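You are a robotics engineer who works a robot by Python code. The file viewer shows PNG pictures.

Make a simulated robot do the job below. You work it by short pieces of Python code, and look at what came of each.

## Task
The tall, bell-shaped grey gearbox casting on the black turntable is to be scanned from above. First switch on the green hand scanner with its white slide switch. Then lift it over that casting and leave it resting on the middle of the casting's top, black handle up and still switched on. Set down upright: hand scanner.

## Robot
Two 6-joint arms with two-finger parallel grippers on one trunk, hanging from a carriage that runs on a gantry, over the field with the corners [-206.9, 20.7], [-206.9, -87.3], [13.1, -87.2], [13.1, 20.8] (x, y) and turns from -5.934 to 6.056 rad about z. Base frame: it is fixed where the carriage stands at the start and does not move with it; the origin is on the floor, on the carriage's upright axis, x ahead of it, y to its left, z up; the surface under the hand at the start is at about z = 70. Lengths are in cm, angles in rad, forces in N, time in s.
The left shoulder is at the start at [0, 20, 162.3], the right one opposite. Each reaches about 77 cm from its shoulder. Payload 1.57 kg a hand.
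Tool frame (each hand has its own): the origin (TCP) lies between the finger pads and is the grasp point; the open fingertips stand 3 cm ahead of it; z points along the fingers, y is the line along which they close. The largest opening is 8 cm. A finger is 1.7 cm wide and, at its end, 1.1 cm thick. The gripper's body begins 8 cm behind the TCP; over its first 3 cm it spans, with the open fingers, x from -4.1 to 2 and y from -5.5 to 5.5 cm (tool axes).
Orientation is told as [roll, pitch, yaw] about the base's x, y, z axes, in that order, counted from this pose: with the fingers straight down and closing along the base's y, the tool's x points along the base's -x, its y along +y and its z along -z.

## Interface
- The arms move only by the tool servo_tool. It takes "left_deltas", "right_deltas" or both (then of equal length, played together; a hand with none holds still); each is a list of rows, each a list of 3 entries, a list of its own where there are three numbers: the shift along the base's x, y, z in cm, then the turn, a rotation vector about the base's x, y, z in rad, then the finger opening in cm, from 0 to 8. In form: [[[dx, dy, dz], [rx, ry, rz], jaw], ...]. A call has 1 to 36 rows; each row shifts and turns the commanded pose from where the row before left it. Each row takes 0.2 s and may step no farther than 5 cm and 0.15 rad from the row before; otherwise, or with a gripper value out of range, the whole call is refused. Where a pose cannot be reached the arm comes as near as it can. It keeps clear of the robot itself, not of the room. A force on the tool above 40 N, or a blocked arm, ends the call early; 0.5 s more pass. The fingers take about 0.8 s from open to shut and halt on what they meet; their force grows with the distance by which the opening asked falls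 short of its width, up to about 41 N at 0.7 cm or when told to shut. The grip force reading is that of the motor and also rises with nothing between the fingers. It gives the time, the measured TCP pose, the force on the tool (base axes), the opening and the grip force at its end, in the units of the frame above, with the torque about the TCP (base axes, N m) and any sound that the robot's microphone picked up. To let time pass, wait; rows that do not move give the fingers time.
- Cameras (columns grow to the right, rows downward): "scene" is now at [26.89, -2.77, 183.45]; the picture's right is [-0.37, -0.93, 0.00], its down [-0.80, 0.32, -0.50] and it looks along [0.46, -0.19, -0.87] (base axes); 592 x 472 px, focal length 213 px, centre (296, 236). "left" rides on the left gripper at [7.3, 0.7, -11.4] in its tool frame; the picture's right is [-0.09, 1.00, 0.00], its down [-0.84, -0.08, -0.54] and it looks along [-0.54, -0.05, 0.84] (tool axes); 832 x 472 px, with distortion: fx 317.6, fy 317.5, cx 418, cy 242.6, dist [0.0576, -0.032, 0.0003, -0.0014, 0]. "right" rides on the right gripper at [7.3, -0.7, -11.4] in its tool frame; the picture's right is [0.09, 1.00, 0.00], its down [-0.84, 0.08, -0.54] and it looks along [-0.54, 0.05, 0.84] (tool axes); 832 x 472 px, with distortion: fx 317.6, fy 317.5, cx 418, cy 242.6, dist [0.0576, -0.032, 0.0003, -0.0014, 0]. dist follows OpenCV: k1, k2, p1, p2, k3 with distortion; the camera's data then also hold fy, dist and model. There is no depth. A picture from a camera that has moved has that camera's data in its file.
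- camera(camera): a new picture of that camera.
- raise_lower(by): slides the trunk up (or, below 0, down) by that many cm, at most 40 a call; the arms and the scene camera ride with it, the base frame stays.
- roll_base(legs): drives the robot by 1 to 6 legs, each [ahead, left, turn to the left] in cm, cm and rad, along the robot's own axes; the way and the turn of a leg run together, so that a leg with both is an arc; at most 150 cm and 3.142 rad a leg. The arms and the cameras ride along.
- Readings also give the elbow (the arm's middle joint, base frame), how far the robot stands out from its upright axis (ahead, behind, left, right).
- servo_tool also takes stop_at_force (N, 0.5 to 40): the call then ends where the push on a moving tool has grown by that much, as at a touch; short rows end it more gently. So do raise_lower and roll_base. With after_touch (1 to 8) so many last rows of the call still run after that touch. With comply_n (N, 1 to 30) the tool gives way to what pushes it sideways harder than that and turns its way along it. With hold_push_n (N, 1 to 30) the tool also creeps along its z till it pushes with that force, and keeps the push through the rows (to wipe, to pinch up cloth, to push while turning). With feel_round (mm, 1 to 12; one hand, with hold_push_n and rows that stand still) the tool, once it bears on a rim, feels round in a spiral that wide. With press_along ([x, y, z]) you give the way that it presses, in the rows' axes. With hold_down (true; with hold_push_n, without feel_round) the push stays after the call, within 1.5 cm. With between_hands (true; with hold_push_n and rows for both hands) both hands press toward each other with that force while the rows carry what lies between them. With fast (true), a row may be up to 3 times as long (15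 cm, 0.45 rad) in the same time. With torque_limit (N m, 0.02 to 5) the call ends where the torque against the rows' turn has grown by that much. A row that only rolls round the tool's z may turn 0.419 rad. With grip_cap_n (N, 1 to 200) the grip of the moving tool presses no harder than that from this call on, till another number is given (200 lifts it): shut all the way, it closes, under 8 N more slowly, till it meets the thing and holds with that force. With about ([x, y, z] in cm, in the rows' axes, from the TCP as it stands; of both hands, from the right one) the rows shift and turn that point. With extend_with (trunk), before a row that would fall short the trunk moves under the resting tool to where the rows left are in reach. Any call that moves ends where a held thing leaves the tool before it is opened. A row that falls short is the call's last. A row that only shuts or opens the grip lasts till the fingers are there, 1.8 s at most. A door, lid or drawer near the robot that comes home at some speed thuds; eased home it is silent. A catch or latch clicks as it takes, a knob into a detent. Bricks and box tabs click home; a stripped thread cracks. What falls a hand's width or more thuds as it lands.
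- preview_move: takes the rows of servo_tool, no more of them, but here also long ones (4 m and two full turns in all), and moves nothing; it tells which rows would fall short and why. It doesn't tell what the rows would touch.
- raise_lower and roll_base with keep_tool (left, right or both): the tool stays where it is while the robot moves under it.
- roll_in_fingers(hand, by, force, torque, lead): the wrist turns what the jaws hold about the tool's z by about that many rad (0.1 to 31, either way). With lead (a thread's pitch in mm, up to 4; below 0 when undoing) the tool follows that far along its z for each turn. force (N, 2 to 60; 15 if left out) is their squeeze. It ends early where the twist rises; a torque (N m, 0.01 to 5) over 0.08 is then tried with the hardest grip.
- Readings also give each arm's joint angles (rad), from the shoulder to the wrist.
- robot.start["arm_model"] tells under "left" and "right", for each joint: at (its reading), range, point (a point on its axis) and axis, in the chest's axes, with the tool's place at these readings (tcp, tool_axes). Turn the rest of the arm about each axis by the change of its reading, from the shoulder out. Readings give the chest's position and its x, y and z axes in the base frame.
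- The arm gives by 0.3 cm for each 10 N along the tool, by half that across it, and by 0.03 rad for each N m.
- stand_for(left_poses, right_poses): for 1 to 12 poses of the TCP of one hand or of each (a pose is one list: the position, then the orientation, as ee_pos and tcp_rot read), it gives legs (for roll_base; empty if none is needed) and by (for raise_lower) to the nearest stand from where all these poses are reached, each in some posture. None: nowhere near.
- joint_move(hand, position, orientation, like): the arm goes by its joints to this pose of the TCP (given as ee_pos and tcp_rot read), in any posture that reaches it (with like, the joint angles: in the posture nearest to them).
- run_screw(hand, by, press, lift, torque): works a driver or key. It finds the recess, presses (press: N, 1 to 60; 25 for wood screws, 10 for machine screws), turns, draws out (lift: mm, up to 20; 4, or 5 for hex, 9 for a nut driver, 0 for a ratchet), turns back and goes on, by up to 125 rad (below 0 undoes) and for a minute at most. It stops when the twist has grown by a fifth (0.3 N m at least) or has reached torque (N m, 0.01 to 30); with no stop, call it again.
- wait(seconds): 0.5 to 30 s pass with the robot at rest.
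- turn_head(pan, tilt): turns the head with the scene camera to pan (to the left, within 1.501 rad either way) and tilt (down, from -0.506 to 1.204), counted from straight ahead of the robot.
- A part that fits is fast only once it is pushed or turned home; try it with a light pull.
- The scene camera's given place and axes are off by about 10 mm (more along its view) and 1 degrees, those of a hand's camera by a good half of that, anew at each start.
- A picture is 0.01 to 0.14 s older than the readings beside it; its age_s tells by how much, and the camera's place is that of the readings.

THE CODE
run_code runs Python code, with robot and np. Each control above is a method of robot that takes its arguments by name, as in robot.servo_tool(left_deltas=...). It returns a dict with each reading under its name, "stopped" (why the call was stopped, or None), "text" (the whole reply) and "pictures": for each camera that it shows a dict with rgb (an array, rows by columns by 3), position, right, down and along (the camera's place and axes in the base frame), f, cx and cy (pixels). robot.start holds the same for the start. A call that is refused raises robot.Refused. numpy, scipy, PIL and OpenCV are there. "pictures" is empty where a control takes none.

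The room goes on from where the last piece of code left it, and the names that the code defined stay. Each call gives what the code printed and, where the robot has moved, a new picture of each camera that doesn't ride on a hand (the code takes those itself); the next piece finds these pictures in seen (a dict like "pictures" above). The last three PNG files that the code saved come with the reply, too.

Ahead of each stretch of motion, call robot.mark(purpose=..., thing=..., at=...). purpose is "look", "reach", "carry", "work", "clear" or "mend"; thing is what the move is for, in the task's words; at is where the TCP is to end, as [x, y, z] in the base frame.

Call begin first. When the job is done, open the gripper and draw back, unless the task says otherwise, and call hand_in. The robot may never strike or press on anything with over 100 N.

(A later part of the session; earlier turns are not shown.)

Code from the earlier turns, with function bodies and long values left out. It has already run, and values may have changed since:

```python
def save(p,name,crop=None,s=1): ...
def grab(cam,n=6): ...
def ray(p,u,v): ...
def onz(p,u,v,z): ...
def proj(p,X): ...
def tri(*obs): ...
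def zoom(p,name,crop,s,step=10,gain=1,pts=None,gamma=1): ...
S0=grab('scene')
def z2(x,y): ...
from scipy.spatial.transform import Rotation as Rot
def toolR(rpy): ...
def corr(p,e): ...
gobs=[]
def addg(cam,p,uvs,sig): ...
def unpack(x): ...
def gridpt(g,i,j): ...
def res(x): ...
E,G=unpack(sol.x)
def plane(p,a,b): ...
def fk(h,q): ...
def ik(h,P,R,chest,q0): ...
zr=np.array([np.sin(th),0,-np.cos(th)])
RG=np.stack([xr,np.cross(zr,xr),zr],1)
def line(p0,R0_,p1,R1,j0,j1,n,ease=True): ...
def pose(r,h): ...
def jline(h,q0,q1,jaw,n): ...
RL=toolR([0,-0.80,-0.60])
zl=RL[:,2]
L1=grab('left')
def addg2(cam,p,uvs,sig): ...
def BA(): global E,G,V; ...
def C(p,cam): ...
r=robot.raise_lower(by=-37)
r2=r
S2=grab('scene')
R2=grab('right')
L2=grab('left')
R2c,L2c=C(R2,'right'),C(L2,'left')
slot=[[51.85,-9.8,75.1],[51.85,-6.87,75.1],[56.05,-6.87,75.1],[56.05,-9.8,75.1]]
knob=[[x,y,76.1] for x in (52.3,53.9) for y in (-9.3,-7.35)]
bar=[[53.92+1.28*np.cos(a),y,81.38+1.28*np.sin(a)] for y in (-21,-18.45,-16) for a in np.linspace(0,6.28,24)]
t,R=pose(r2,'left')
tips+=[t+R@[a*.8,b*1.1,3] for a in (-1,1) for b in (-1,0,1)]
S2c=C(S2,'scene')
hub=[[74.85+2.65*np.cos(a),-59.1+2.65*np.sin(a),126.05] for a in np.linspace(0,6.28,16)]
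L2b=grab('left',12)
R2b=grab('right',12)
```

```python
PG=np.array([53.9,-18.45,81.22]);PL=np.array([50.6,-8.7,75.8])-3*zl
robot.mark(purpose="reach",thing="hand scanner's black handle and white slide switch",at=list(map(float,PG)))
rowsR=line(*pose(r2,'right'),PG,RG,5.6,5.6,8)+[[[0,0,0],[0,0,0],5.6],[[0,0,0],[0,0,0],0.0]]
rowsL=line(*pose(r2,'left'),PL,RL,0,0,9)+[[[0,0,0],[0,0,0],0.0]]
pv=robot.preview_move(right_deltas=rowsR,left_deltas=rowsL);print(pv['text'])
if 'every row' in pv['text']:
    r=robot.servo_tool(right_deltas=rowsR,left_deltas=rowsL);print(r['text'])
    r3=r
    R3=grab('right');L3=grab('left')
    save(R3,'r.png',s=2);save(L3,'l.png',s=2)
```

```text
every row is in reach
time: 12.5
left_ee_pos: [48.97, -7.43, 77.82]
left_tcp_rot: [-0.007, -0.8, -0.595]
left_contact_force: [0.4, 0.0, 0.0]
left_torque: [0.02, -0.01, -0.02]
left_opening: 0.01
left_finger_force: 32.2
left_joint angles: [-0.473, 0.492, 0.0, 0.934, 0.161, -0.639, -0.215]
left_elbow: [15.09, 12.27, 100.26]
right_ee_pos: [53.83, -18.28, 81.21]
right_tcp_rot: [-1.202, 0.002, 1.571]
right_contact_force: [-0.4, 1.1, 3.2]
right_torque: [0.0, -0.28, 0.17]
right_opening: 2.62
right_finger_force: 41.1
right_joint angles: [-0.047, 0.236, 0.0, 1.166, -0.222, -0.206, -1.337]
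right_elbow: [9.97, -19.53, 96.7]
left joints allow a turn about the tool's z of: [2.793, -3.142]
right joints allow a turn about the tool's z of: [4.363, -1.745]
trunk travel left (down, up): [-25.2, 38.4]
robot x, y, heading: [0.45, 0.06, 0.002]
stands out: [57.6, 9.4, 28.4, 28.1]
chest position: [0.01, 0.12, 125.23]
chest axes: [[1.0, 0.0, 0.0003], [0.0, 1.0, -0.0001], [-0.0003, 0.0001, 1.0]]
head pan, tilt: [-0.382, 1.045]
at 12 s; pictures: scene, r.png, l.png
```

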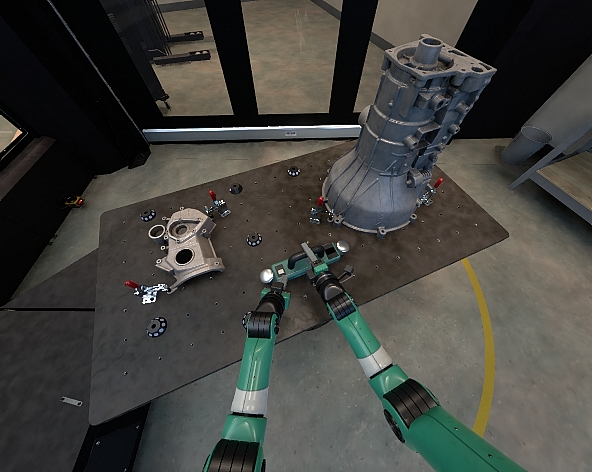

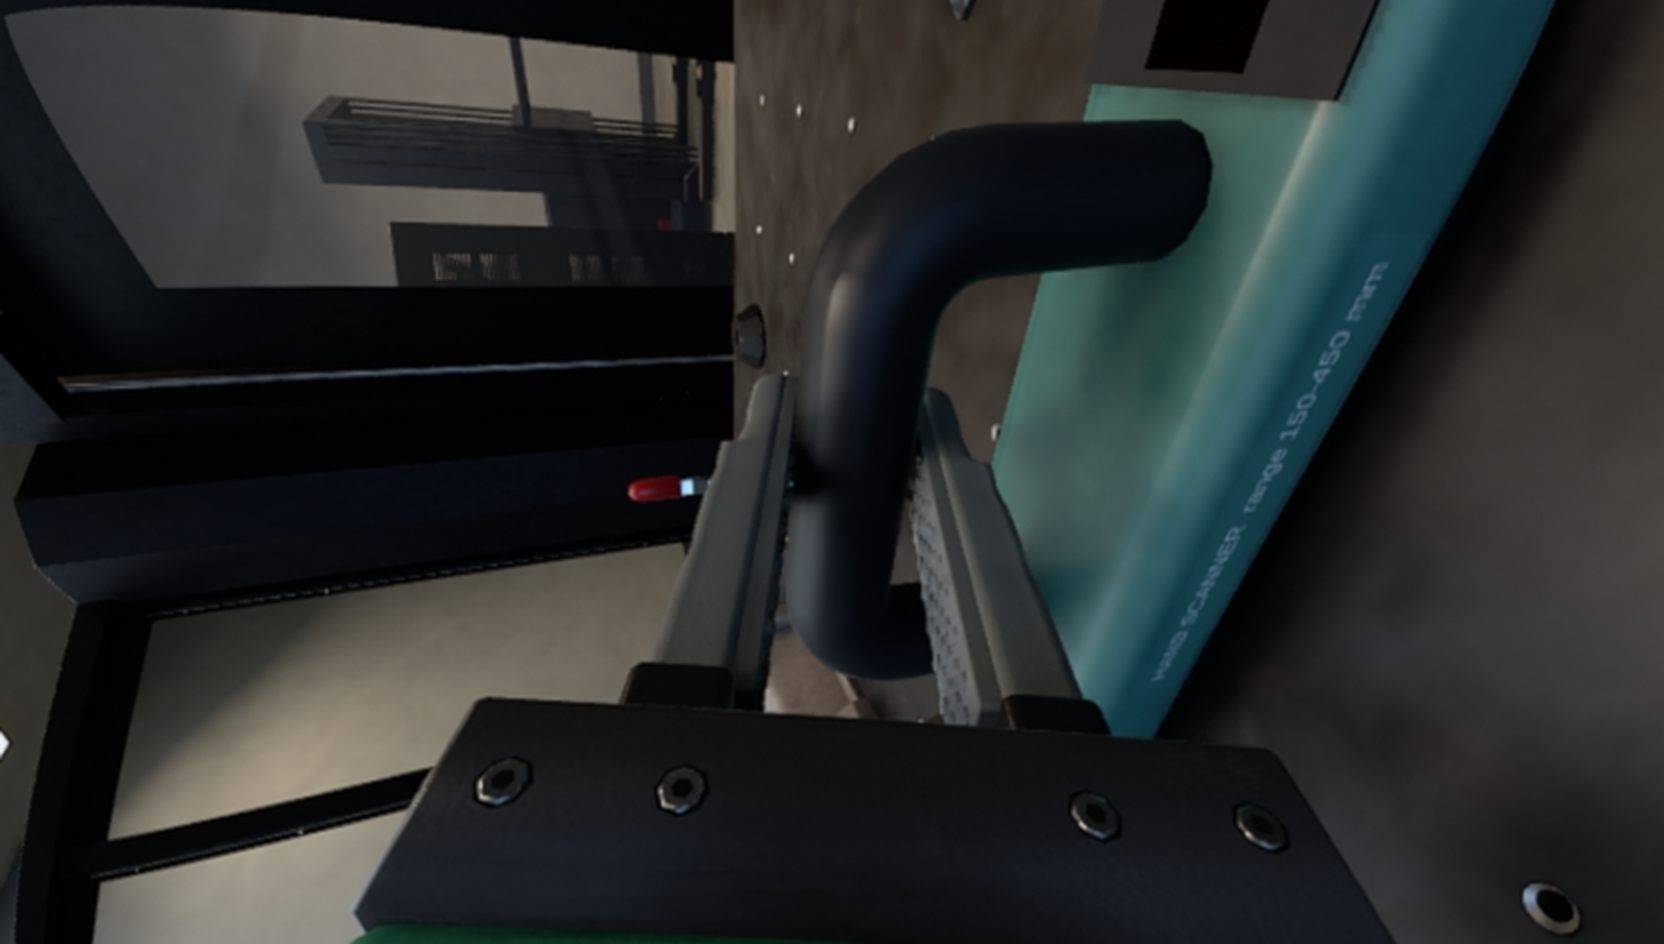

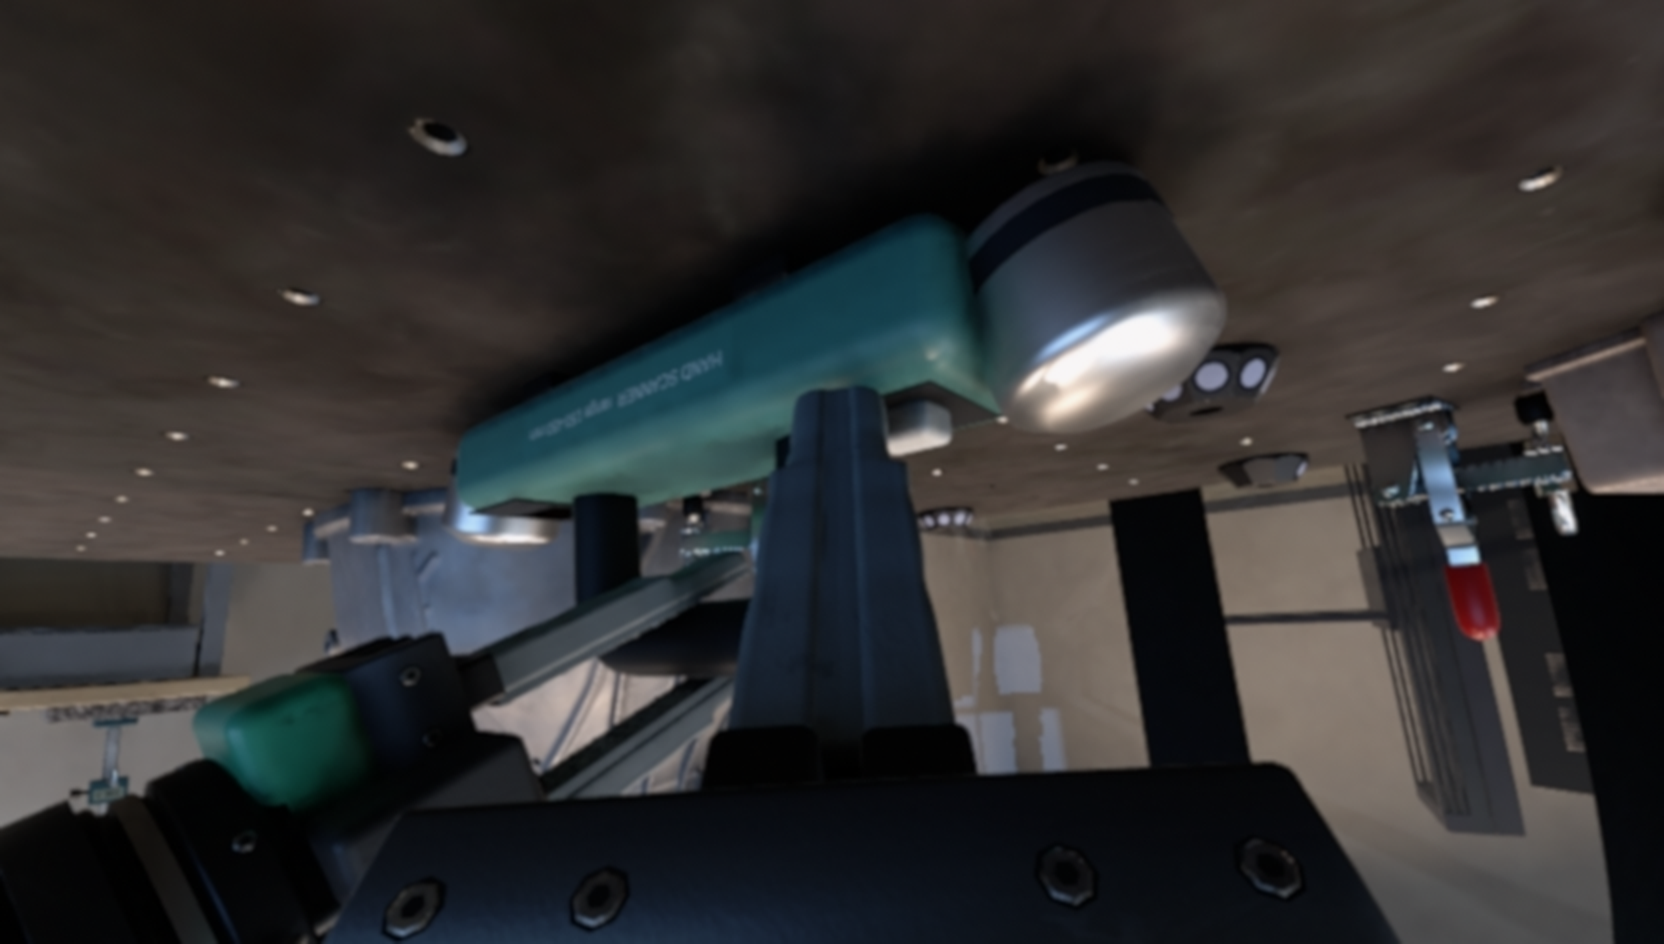

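```python
L3c=C(L3,'left')
print(proj(L3c,slot), [onz(L3c,u,v,75.1) for u,v in [(464,189.7),(499,207)]])
robot.mark(purpose="work",thing="white slide switch",at=list(map(float,PL+[3,0,0])))
rows=[[[0.35,0,0],[0,0,0],0]]*2+[[[0.2,0,0],[0,0,0],0]]*7+[[[0.13,0,0],[0,0,0],0]]*10
r=robot.servo_tool(left_deltas=rows,stop_at_force=9);print(r['text'])
r4=r
R4=grab('right');L4=grab('left');S4=grab('scene')
save(R4,'r.png',s=1.5);save(L4,'l.png',s=2);zoom(S4,'s.png',(250,225,360,305),10)
```

```text
[[418.674 204.982]
 [464.237 191.078]
 [499.044 207.801]
 [457.527 218.194]] [array([51.668, -6.779, 75.1  ]), array([55.891, -6.803, 75.1  ])]
time: 16.7
left_ee_pos: [51.83, -7.55, 77.9]
left_tcp_rot: [-0.006, -0.802, -0.596]
left_contact_force: [-1.6, -0.7, 0.9]
left_torque: [0.0, -0.02, -0.04]
left_opening: 0.01
left_finger_force: 32.5
left_joint angles: [-0.442, 0.649, 0.0, 0.649, 0.239, -0.518, -0.318]
left_elbow: [19.05, 11.06, 103.04]
right_ee_pos: [54.04, -18.4, 81.23]
right_tcp_rot: [-1.194, -0.009, 1.56]
right_contact_force: [0.4, 2.5, 0.9]
right_torque: [0.03, 0.31, 0.08]
right_opening: 2.62
right_finger_force: 41.5
right_joint angles: [-0.051, 0.239, 0.0, 1.168, -0.243, -0.222, -1.304]
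right_elbow: [10.42, -19.48, 96.71]
left joints allow a turn about the tool's z of: [2.618, -3.316]
trunk travel left (down, up): [-25.2, 38.4]
robot x, y, heading: [0.46, 0.06, 0.002]
stands out: [57.7, 9.4, 28.4, 28.1]
chest position: [-0.01, 0.13, 125.22]
chest axes: [[1.0, 0.0, 0.0001], [0.0, 1.0, 0.0], [-0.0001, 0.0, 1.0]]
head pan, tilt: [-0.382, 1.045]
heard: click
stopped in row 19 (left hand): the force on the tool changed by as much as was asked; the commanded pose now lies on the row's line, as far along as the tool got
at 17 s; pictures: scene, r.png, l.png, s.png
```

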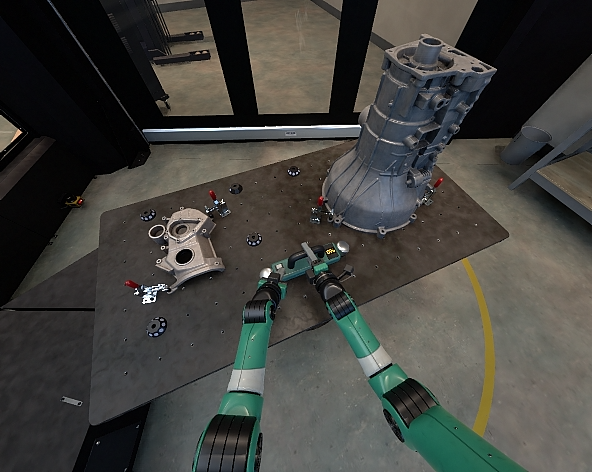

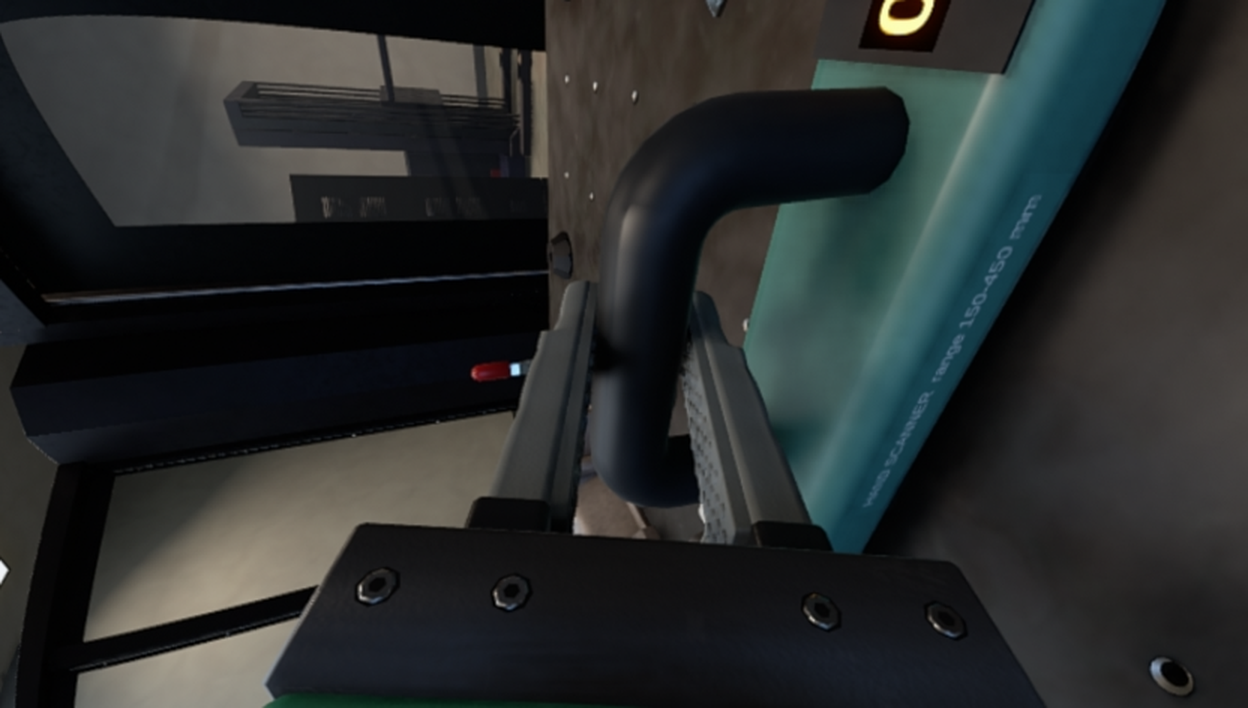

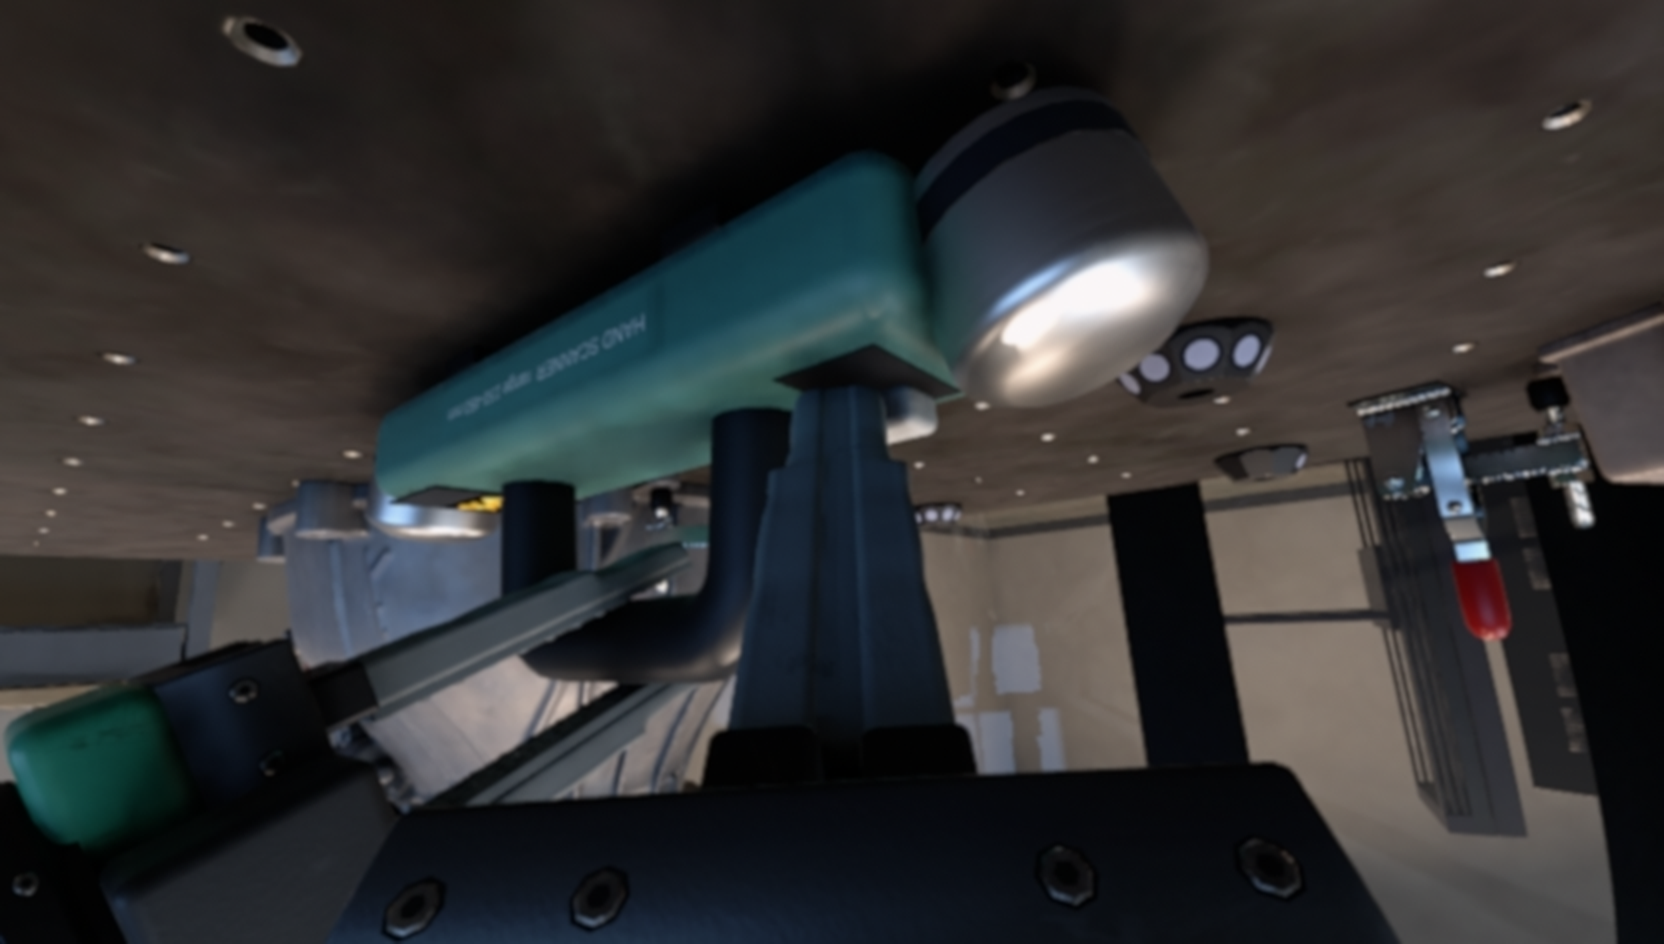

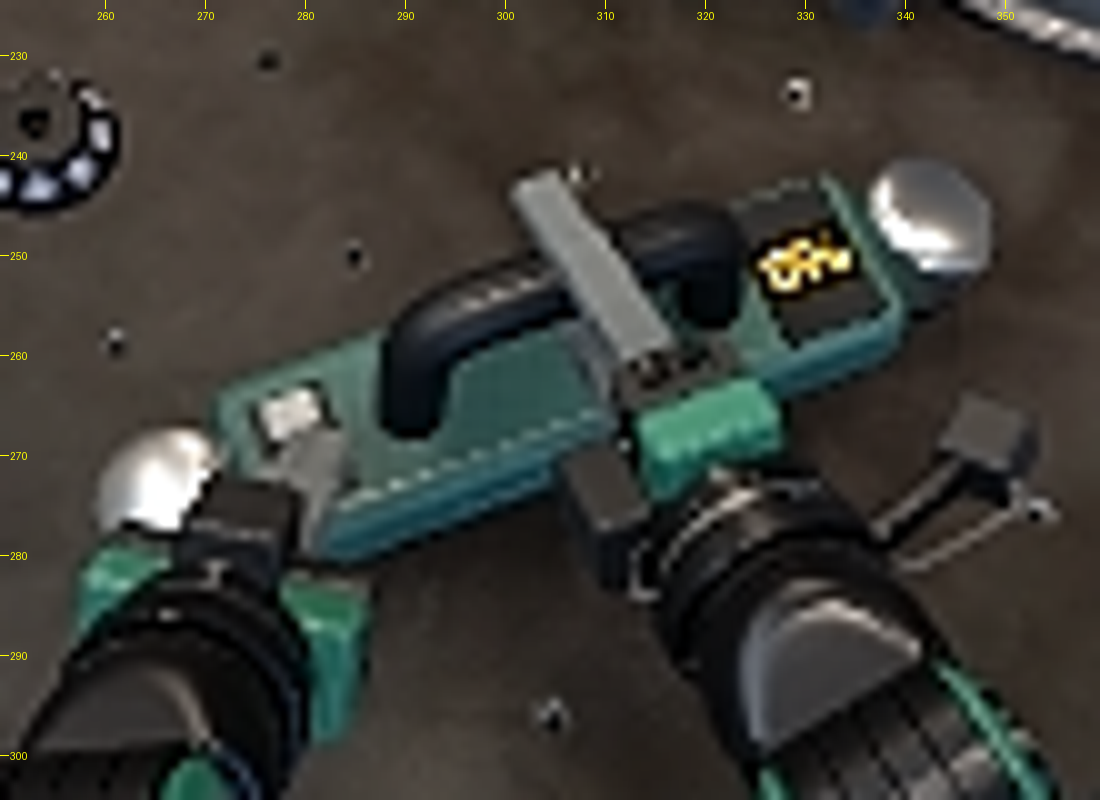

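```python
PLr=np.array([41,7,86.5]);RLr=toolR([0,-0.98,-0.70])
p,R=pose(r4,'left')
rows=[[[-0.5,0.05,0.15],[0,0,0],0],[[-0.9,0.3,0.7],[0,0,0],0]]
p2=p+np.sum([a[0] for a in rows],0)
w=np.array([.7,1,1,1,1,.7,.35]);w/=w.sum();rv=Rot.from_matrix(RLr@R.T).as_rotvec()
for k,a in enumerate(w): rows.append([list(map(float,(PLr-p2)*a)),list(map(float,rv*a)),0 if k<2 else 8])
print(ik('left',PLr,RLr,np.array([0,0,125.2]),r4['left_joint angles']))
pv=robot.preview_move(left_deltas=rows);print(pv['text'])
if 'every row' in pv['text']:
    robot.mark(purpose="clear",thing="white slide switch",at=list(map(float,PLr)))
    r=robot.servo_tool(left_deltas=rows);print(r['text']);r5=r
    R5=grab('right');L5=grab('left');S5=grab('scene')
    if r['stopped'] is None:
        robot.mark(purpose="carry",thing="green hand scanner",at=[54.0,-18.4,119.5])
        r=robot.raise_lower(by=38.3);print(r['text']);r6=r
        R6=grab('right');L6=grab('left');S6=grab('scene')
        save(R6,'r.png',s=2);save(L6,'l.png',s=2);zoom(S6,'s.png',(250,225,360,305),10)
```

```text
(array([-0.035, -0.   ,  0.   ,  1.887,  0.611, -1.106, -0.716]), np.float64(5.750838251365585e-11))
left hand would fall short: row 7, 8 (row 7: joint 5 at its end (1 is at the shoulder); short by 2.8 cm and 0.035 rad; another posture of the arm reaches the last pose; with extend_with the robot looks for a place from which the rows are in reach)
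at 17 s; pictures: scene
```

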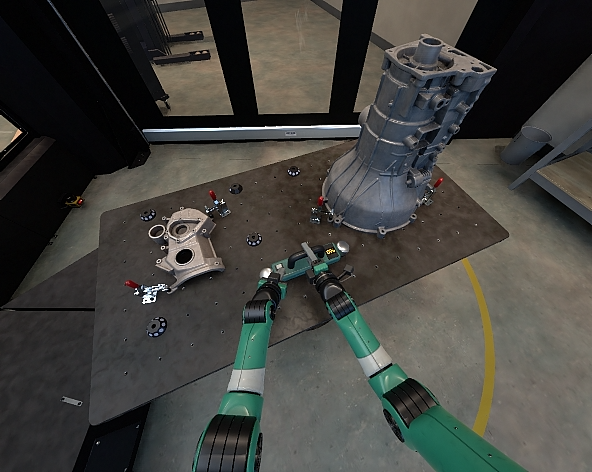

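```python
PLr=np.array([40.5,3.5,86]);RLr=toolR([0,-1.12,-0.58])
rows=[[[-0.5,0.05,0.15],[0,0,0],0],[[-0.9,0.3,0.7],[0,0,0],0]]
rv=Rot.from_matrix(RLr@R.T).as_rotvec()
for k,a in enumerate(w): rows.append([list(map(float,(PLr-p2)*a)),list(map(float,rv*a)),0 if k<2 else 8])
print(ik('left',PLr,RLr,np.array([0,0,125.2]),r4['left_joint angles']))
pv=robot.preview_move(left_deltas=rows);print(pv['text'])
if 'every row' in pv['text']:
    robot.mark(purpose="clear",thing="white slide switch",at=list(map(float,PLr)))
    r=robot.servo_tool(left_deltas=rows);print(r['text']);r5=r
    R5=grab('right');L5=grab('left');S5=grab('scene')
    if r['stopped'] is None:
        robot.mark(purpose="carry",thing="green hand scanner",at=[54.0,-18.4,119.5])
        r=robot.raise_lower(by=38.3);print(r['text']);r6=r
        R6=grab('right');L6=grab('left');S6=grab('scene')
        save(R6,'r.png',s=2);save(L6,'l.png',s=2);zoom(S6,'s.png',(250,225,360,305),10)
```

```text
(array([-0.224, -0.096,  0.   ,  1.853,  0.493, -0.725, -0.543]), np.float64(3.066031632180195e-13))
every row is in reach
time: 19.1
left_ee_pos: [40.62, 3.42, 86.2]
left_tcp_rot: [0.002, -1.114, -0.585]
left_contact_force: [-0.3, 0.7, -0.7]
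left_torque: [-0.02, -0.02, 0.0]
left_opening: 8.01
left_finger_force: 0.1
left_joint angles: [-0.22, -0.091, 0.0, 1.85, 0.496, -0.735, -0.548]
left_elbow: [0.77, 19.67, 94.9]
right_ee_pos: [54.04, -18.41, 81.23]
right_tcp_rot: [-1.198, -0.009, 1.563]
right_contact_force: [0.2, -1.9, 1.6]
right_torque: [0.1, -0.17, -0.25]
right_opening: 2.62
right_finger_force: 40.9
right_joint angles: [-0.049, 0.239, 0.0, 1.164, -0.239, -0.215, -1.307]
right_elbow: [10.34, -19.51, 96.76]
left joints allow a turn about the tool's z of: [2.443, -3.491]
trunk travel left (down, up): [-25.2, 38.4]
robot x, y, heading: [0.45, 0.06, 0.002]
stands out: [57.7, 9.4, 27.5, 28.1]
chest position: [-0.02, 0.14, 125.22]
chest axes: [[1.0, 0.0, 0.0], [0.0, 1.0, 0.0001], [0.0, -0.0001, 1.0]]
head pan, tilt: [-0.382, 1.045]
time: 24.2
left_ee_pos: [40.53, 3.56, 124.21]
left_tcp_rot: [0.003, -1.118, -0.587]
left_contact_force: [0.9, 0.7, 0.1]
left_torque: [-0.01, 0.03, 0.02]
left_opening: 8.01
left_finger_force: 0.2
left_joint angles: [-0.222, -0.091, 0.0, 1.845, 0.499, -0.726, -0.552]
left_elbow: [0.68, 19.84, 133.21]
right_ee_pos: [53.93, -18.39, 119.39]
right_tcp_rot: [-1.193, -0.005, 1.563]
right_contact_force: [1.2, 0.6, -9.2]
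right_torque: [-0.02, 0.0, 0.0]
right_opening: 2.62
right_finger_force: 41.1
right_joint angles: [-0.051, 0.241, 0.0, 1.162, -0.243, -0.216, -1.307]
right_elbow: [10.63, -19.34, 135.16]
trunk travel left (down, up): [-63.5, 0.1]
robot x, y, heading: [0.45, 0.06, 0.002]
stands out: [57.6, 9.4, 27.5, 28.1]
chest position: [0.03, 0.09, 163.77]
chest axes: [[1.0, 0.0, -0.0004], [0.0, 1.0, 0.0002], [0.0004, -0.0002, 1.0]]
head pan, tilt: [-0.382, 1.045]
at 24 s; pictures: scene, r.png, l.png, s.png
```

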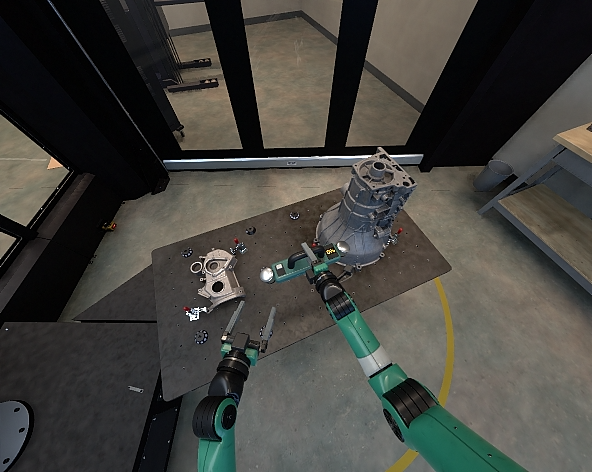

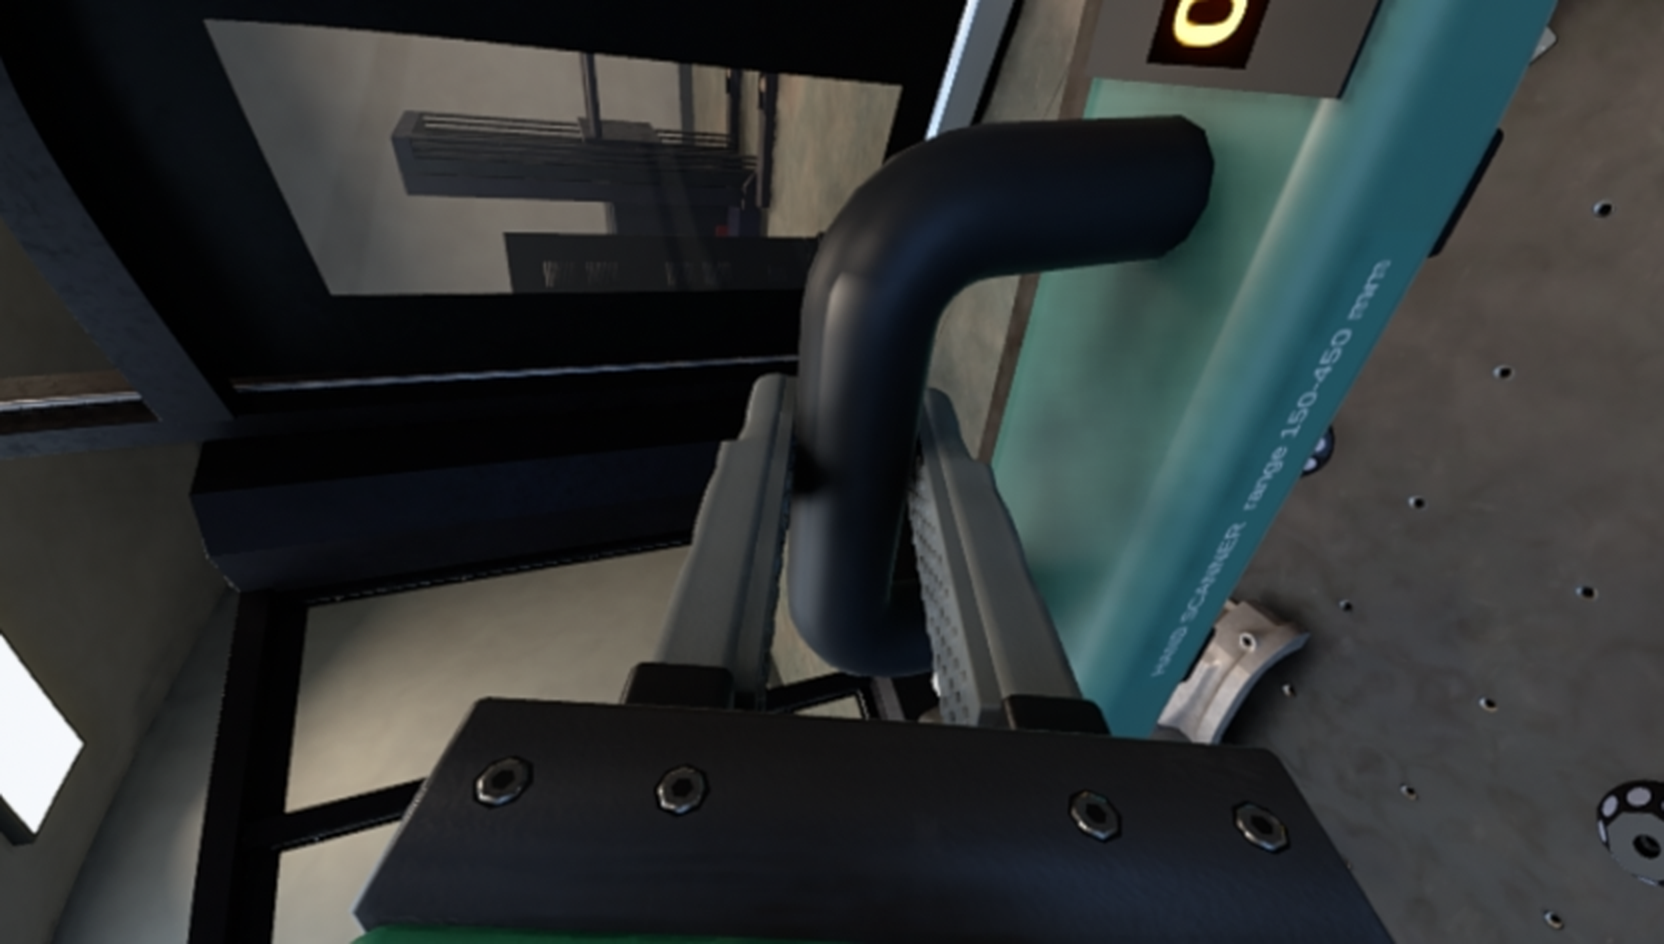

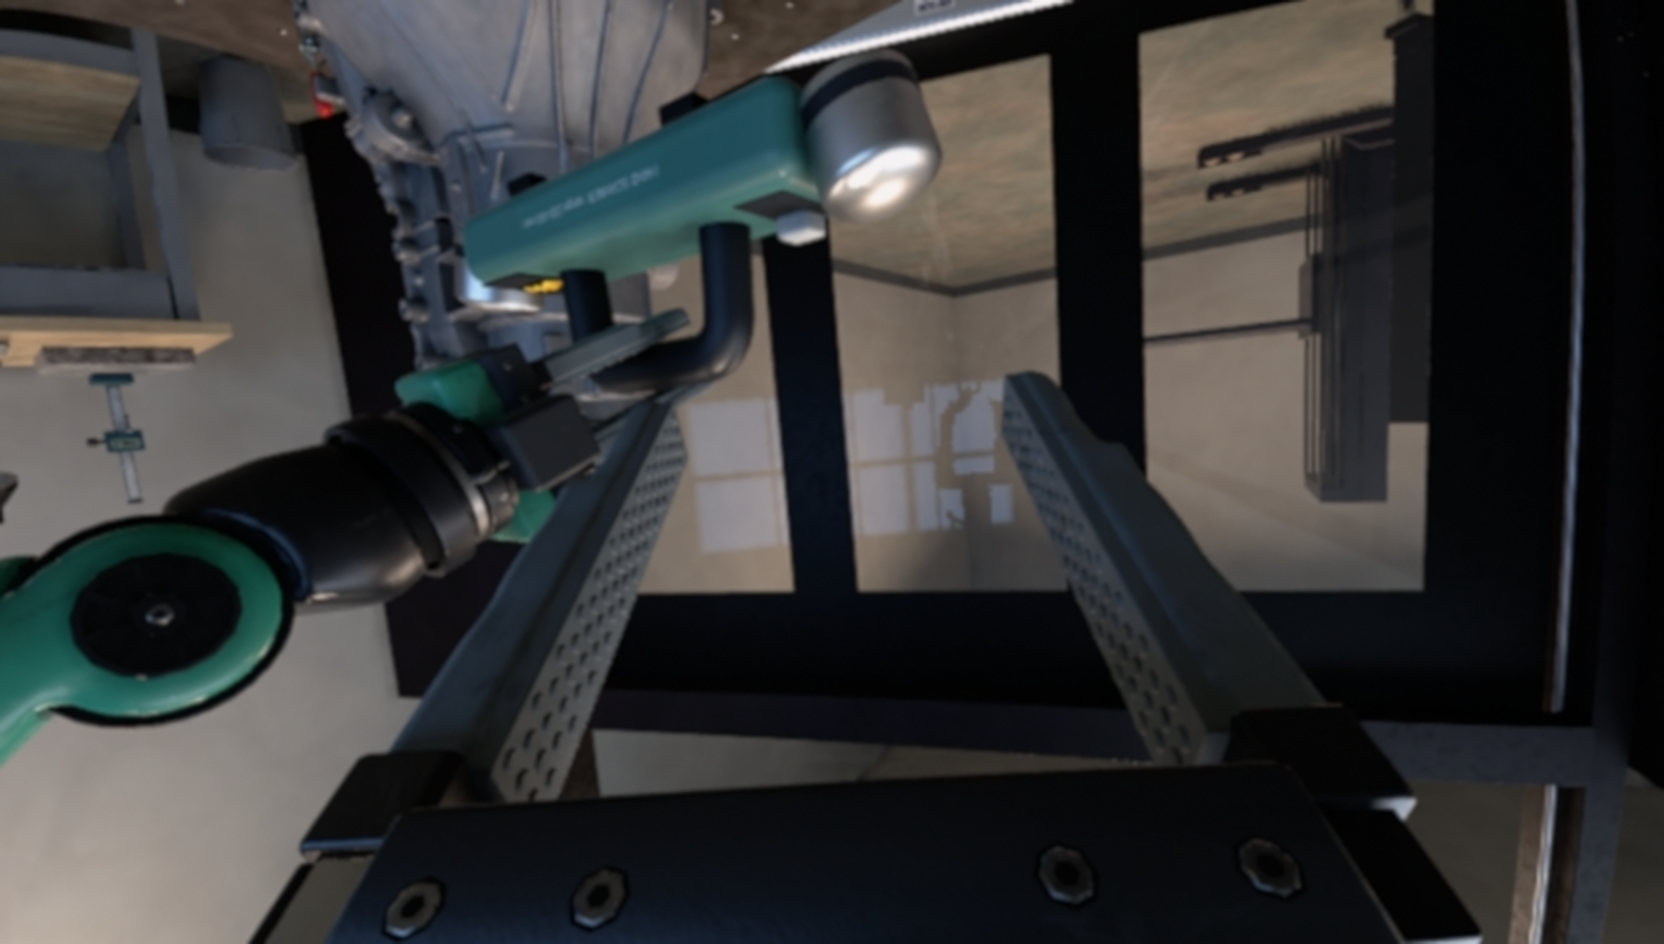

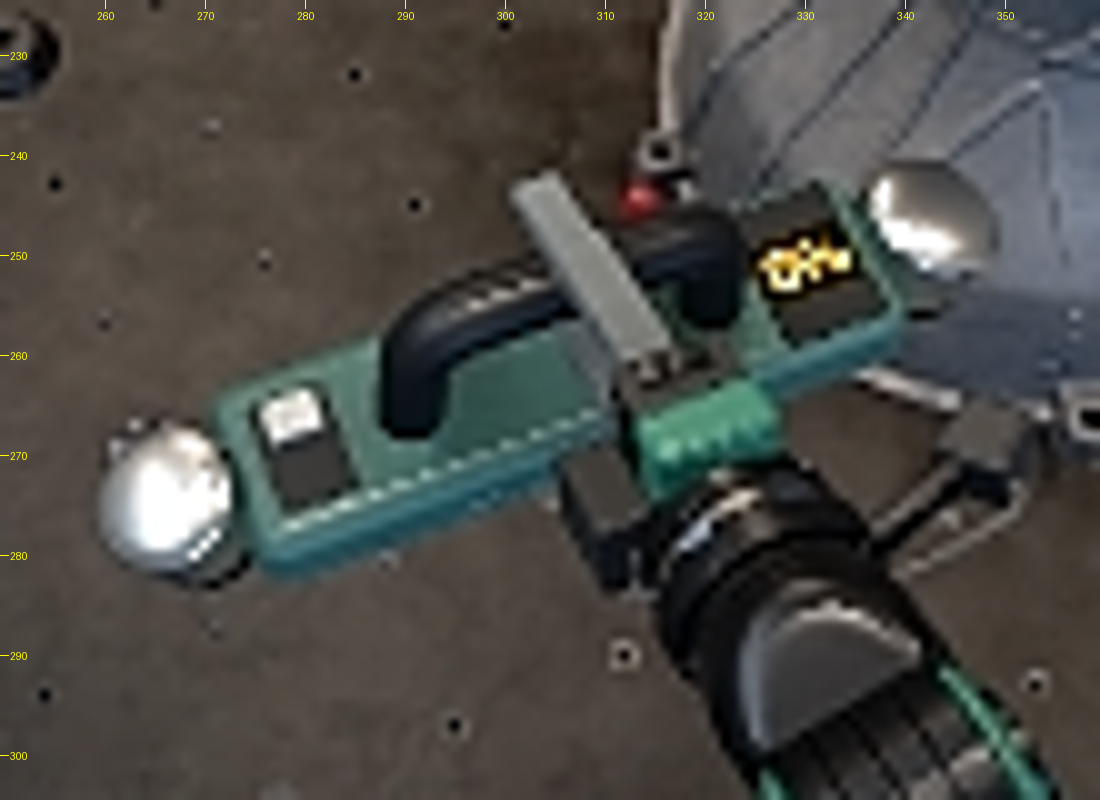

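```python
def autogrid(p,cam,rad=3,thr=14,sig=.5):
    pc=C(p,cam);g=p['rgb'].astype(float).mean(2);out=[]
    for i in range(7):
        for j in range(-10,5):
            u,v=proj(pc,gridpt(G,i,j))[0];U,Vv=int(round(u)),int(round(v))
            if not(6<U<g.shape[1]-7 and 6<Vv<g.shape[0]-7): continue
            big=g[Vv-rad-2:Vv+rad+3,U-rad-2:U+rad+3];ring=np.r_[big[0],big[-1],big[:,0],big[:,-1]]
            if ring.std()>4 or ring.mean()>110: continue
            d=np.abs(big[2:-2,2:-2]-np.median(ring))
            if d.max()<thr*1.5: continue
            d=np.clip(d-8,0,None);yy,xx=np.mgrid[-rad:rad+1,-rad:rad+1]
            out.append((cam,p,U+(d*xx).sum()/d.sum(),Vv+(d*yy).sum()/d.sum(),i,j,sig))
    return out
o=autogrid(S2,'scene');print(len(o),np.mean([np.array(a[2:4])-proj(C(S2,'scene'),gridpt(G,a[4],a[5]))[0] for a in o],0));gobs+=o
BA()
S,S2c,L1c=C(S0,'scene'),C(S2,'scene'),C(L1,'left')
print('hub',tri((S,380,162.8),(L1c,308.4,299.3),(S2c,431.2,41.2)))
print('hub',tri((S,380,162.8),(S2c,431.2,41.2)))
print('corner',tri((S,418.3,181.2),(L1c,223.3,292.5),(S2c,496.5,69)),tri((S,353,162.3),(L1c,355.5,279.8),(S2c,384.3,50)))
feat={}
for k,a,b in [('A',(374.4,184),(423.3,72)),('B',(356.2,162.8),(390,50.7)),('C',(398.4,181.4),(462.7,69.2)),('D',(407,181),(477,69)),('E',(404.5,174.7),(471.5,62.6))]:
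    feat[k]=tri((S,*a),(S2c,*b));print(k,feat[k])
PH=np.array([66.8,-18.4,140.3])
qH,e=ik('right',PH,RG,np.array([0,0,163.7]),r6['right_joint angles']);print(qH,e)
p,R=pose(r6,'right');rows=line(p,R,PH,RG,0,0,12);q=np.array(r6['right_joint angles'])
for a in rows:
    p=p+a[0];R=Rot.from_rotvec(a[1]).as_matrix()@R;q,e=ik('right',p,R,np.array([0,0,163.7]),q);print(p,q)
print(ik('right',np.array([66.8,-18.4,136.2])-8*zr,RG,np.array([0,0,163.7]),q))
print(robot.preview_move(right_deltas=rows)['text'])
```

```text
25 [0.342 0.179]
{'scene': array([ 1.036, -0.018, -0.591, -0.003,  0.001,  0.013]), 'right': array([-0.277,  0.368, -0.801,  0.005, -0.006, -0.001]), 'left': array([-0.278,  0.216, -0.054, -0.003,  0.001, -0.001])} [43.016  6.54  70.045 -0.001  9.988  0.812  4.069  3.018] 0.5160011232558305
[[ 0.021  0.007 -0.002 -0.     0.     0.   ]
 [ 0.022  0.098 -0.068  0.    -0.002  0.   ]
 [ 0.047 -0.007 -0.046 -0.     0.    -0.001]
 [ 0.089  0.018  0.002  0.001  0.002  0.001]
 [-0.011 -0.084 -0.022  0.003 -0.002  0.001]
 [-0.096 -0.071 -0.004 -0.    -0.    -0.001]
 [-0.019 -0.044  0.047 -0.001  0.002  0.   ]
 [-0.009 -0.008 -0.007  0.    -0.     0.   ]]
hub (array([ 74.83, -59.03, 125.9 ]), [0.1, 0.09, 0.18])
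hub (array([ 75.22, -59.45, 125.57]), [0.05, 0.05])
corner (array([ 62.75, -69.82, 122.91]), [0.21, 0.16, 0.1]) (array([ 82.26, -52.1 , 122.66]), [0.08, 0.05, 0.13])
A (array([ 68.6 , -53.6 , 122.63]), [0.09, 0.09])
B (array([ 81.52, -53.27, 122.6 ]), [0.02, 0.02])
C (array([ 66.07, -62.98, 122.63]), [0.01, 0.01])
D (array([ 64.94, -66.26, 122.57]), [0.04, 0.04])
E (array([ 68.03, -67.49, 122.58]), [0.13, 0.13])
[-0.034  0.734  0.     1.199 -0.046 -0.744 -1.524] 1.2585334346151687e-13
[ 54.359 -18.39  120.087] [-0.05   0.25   0.     1.172 -0.225 -0.235 -1.326]
[ 55.217 -18.391 121.481] [-0.049  0.269  0.     1.205 -0.179 -0.286 -1.374]
[ 56.504 -18.392 123.572] [-0.047  0.303  0.     1.245 -0.136 -0.358 -1.42 ]
[ 57.791 -18.393 125.663] [-0.045  0.341  0.     1.274 -0.11  -0.426 -1.449]
[ 59.078 -18.394 127.754] [-0.043  0.385  0.     1.293 -0.092 -0.488 -1.469]
[ 60.365 -18.395 129.845] [-0.041  0.434  0.     1.302 -0.079 -0.546 -1.485]
[ 61.652 -18.396 131.936] [-0.039  0.486  0.     1.301 -0.069 -0.598 -1.496]
[ 62.939 -18.397 134.027] [-0.038  0.543  0.     1.291 -0.061 -0.644 -1.505]
[ 64.226 -18.398 136.118] [-0.036  0.603  0.     1.271 -0.055 -0.684 -1.513]
[ 65.513 -18.399 138.209] [-0.035  0.667  0.     1.24  -0.05  -0.718 -1.519]
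[ 66.371 -18.4   139.603] [-0.034  0.711  0.     1.214 -0.048 -0.736 -1.523]
[ 66.8 -18.4 140.3] [-0.034  0.734  0.     1.199 -0.046 -0.744 -1.524]
(array([-0.04 ,  0.47 ,  0.   ,  1.647, -0.047, -0.927, -1.528]), np.float64(6.512636310670923e-11))
every row is in reach
at 24 s; pictures: scene
```

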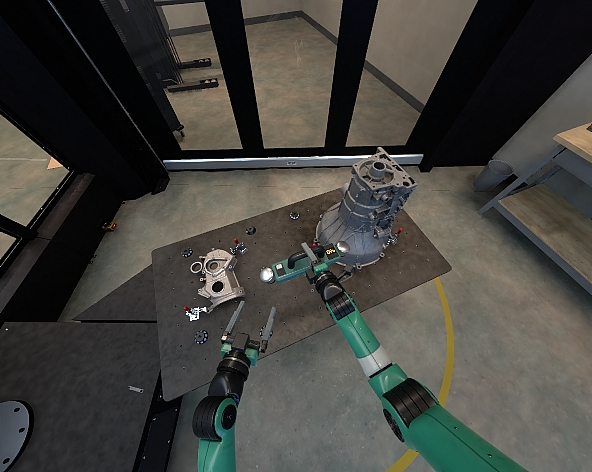

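```python
PH=np.array([68,-18.4,140.5])
robot.mark(purpose="carry",thing="green hand scanner, over the tall gearbox casting",at=[75.0,-59.2,140.5])
rows=line(*pose(r6,'right'),PH,RG,0,0,12)
r=robot.servo_tool(right_deltas=rows);r7=r
print(r['stopped'],r['right_ee_pos'],r['right_tcp_rot'],r['right_contact_force'],r['right_torque'],r['right_opening'])
R7=grab('right');L7=grab('left');S7=grab('scene')
d=np.abs(R7['rgb'][130:330,520:620].astype(float)-R6['rgb'][130:330,520:620]).mean();print(d)
save(R7,'r.png',s=1.5);save(L7,'l.png',s=2)
```

```text
None [68.03, -18.37, 140.62] [-1.196, -0.003, 1.572] [0.2, -0.2, -8.4] [0.01, 0.0, 0.04] 2.62
5.6987
at 28 s; pictures: scene, r.png, l.png
```

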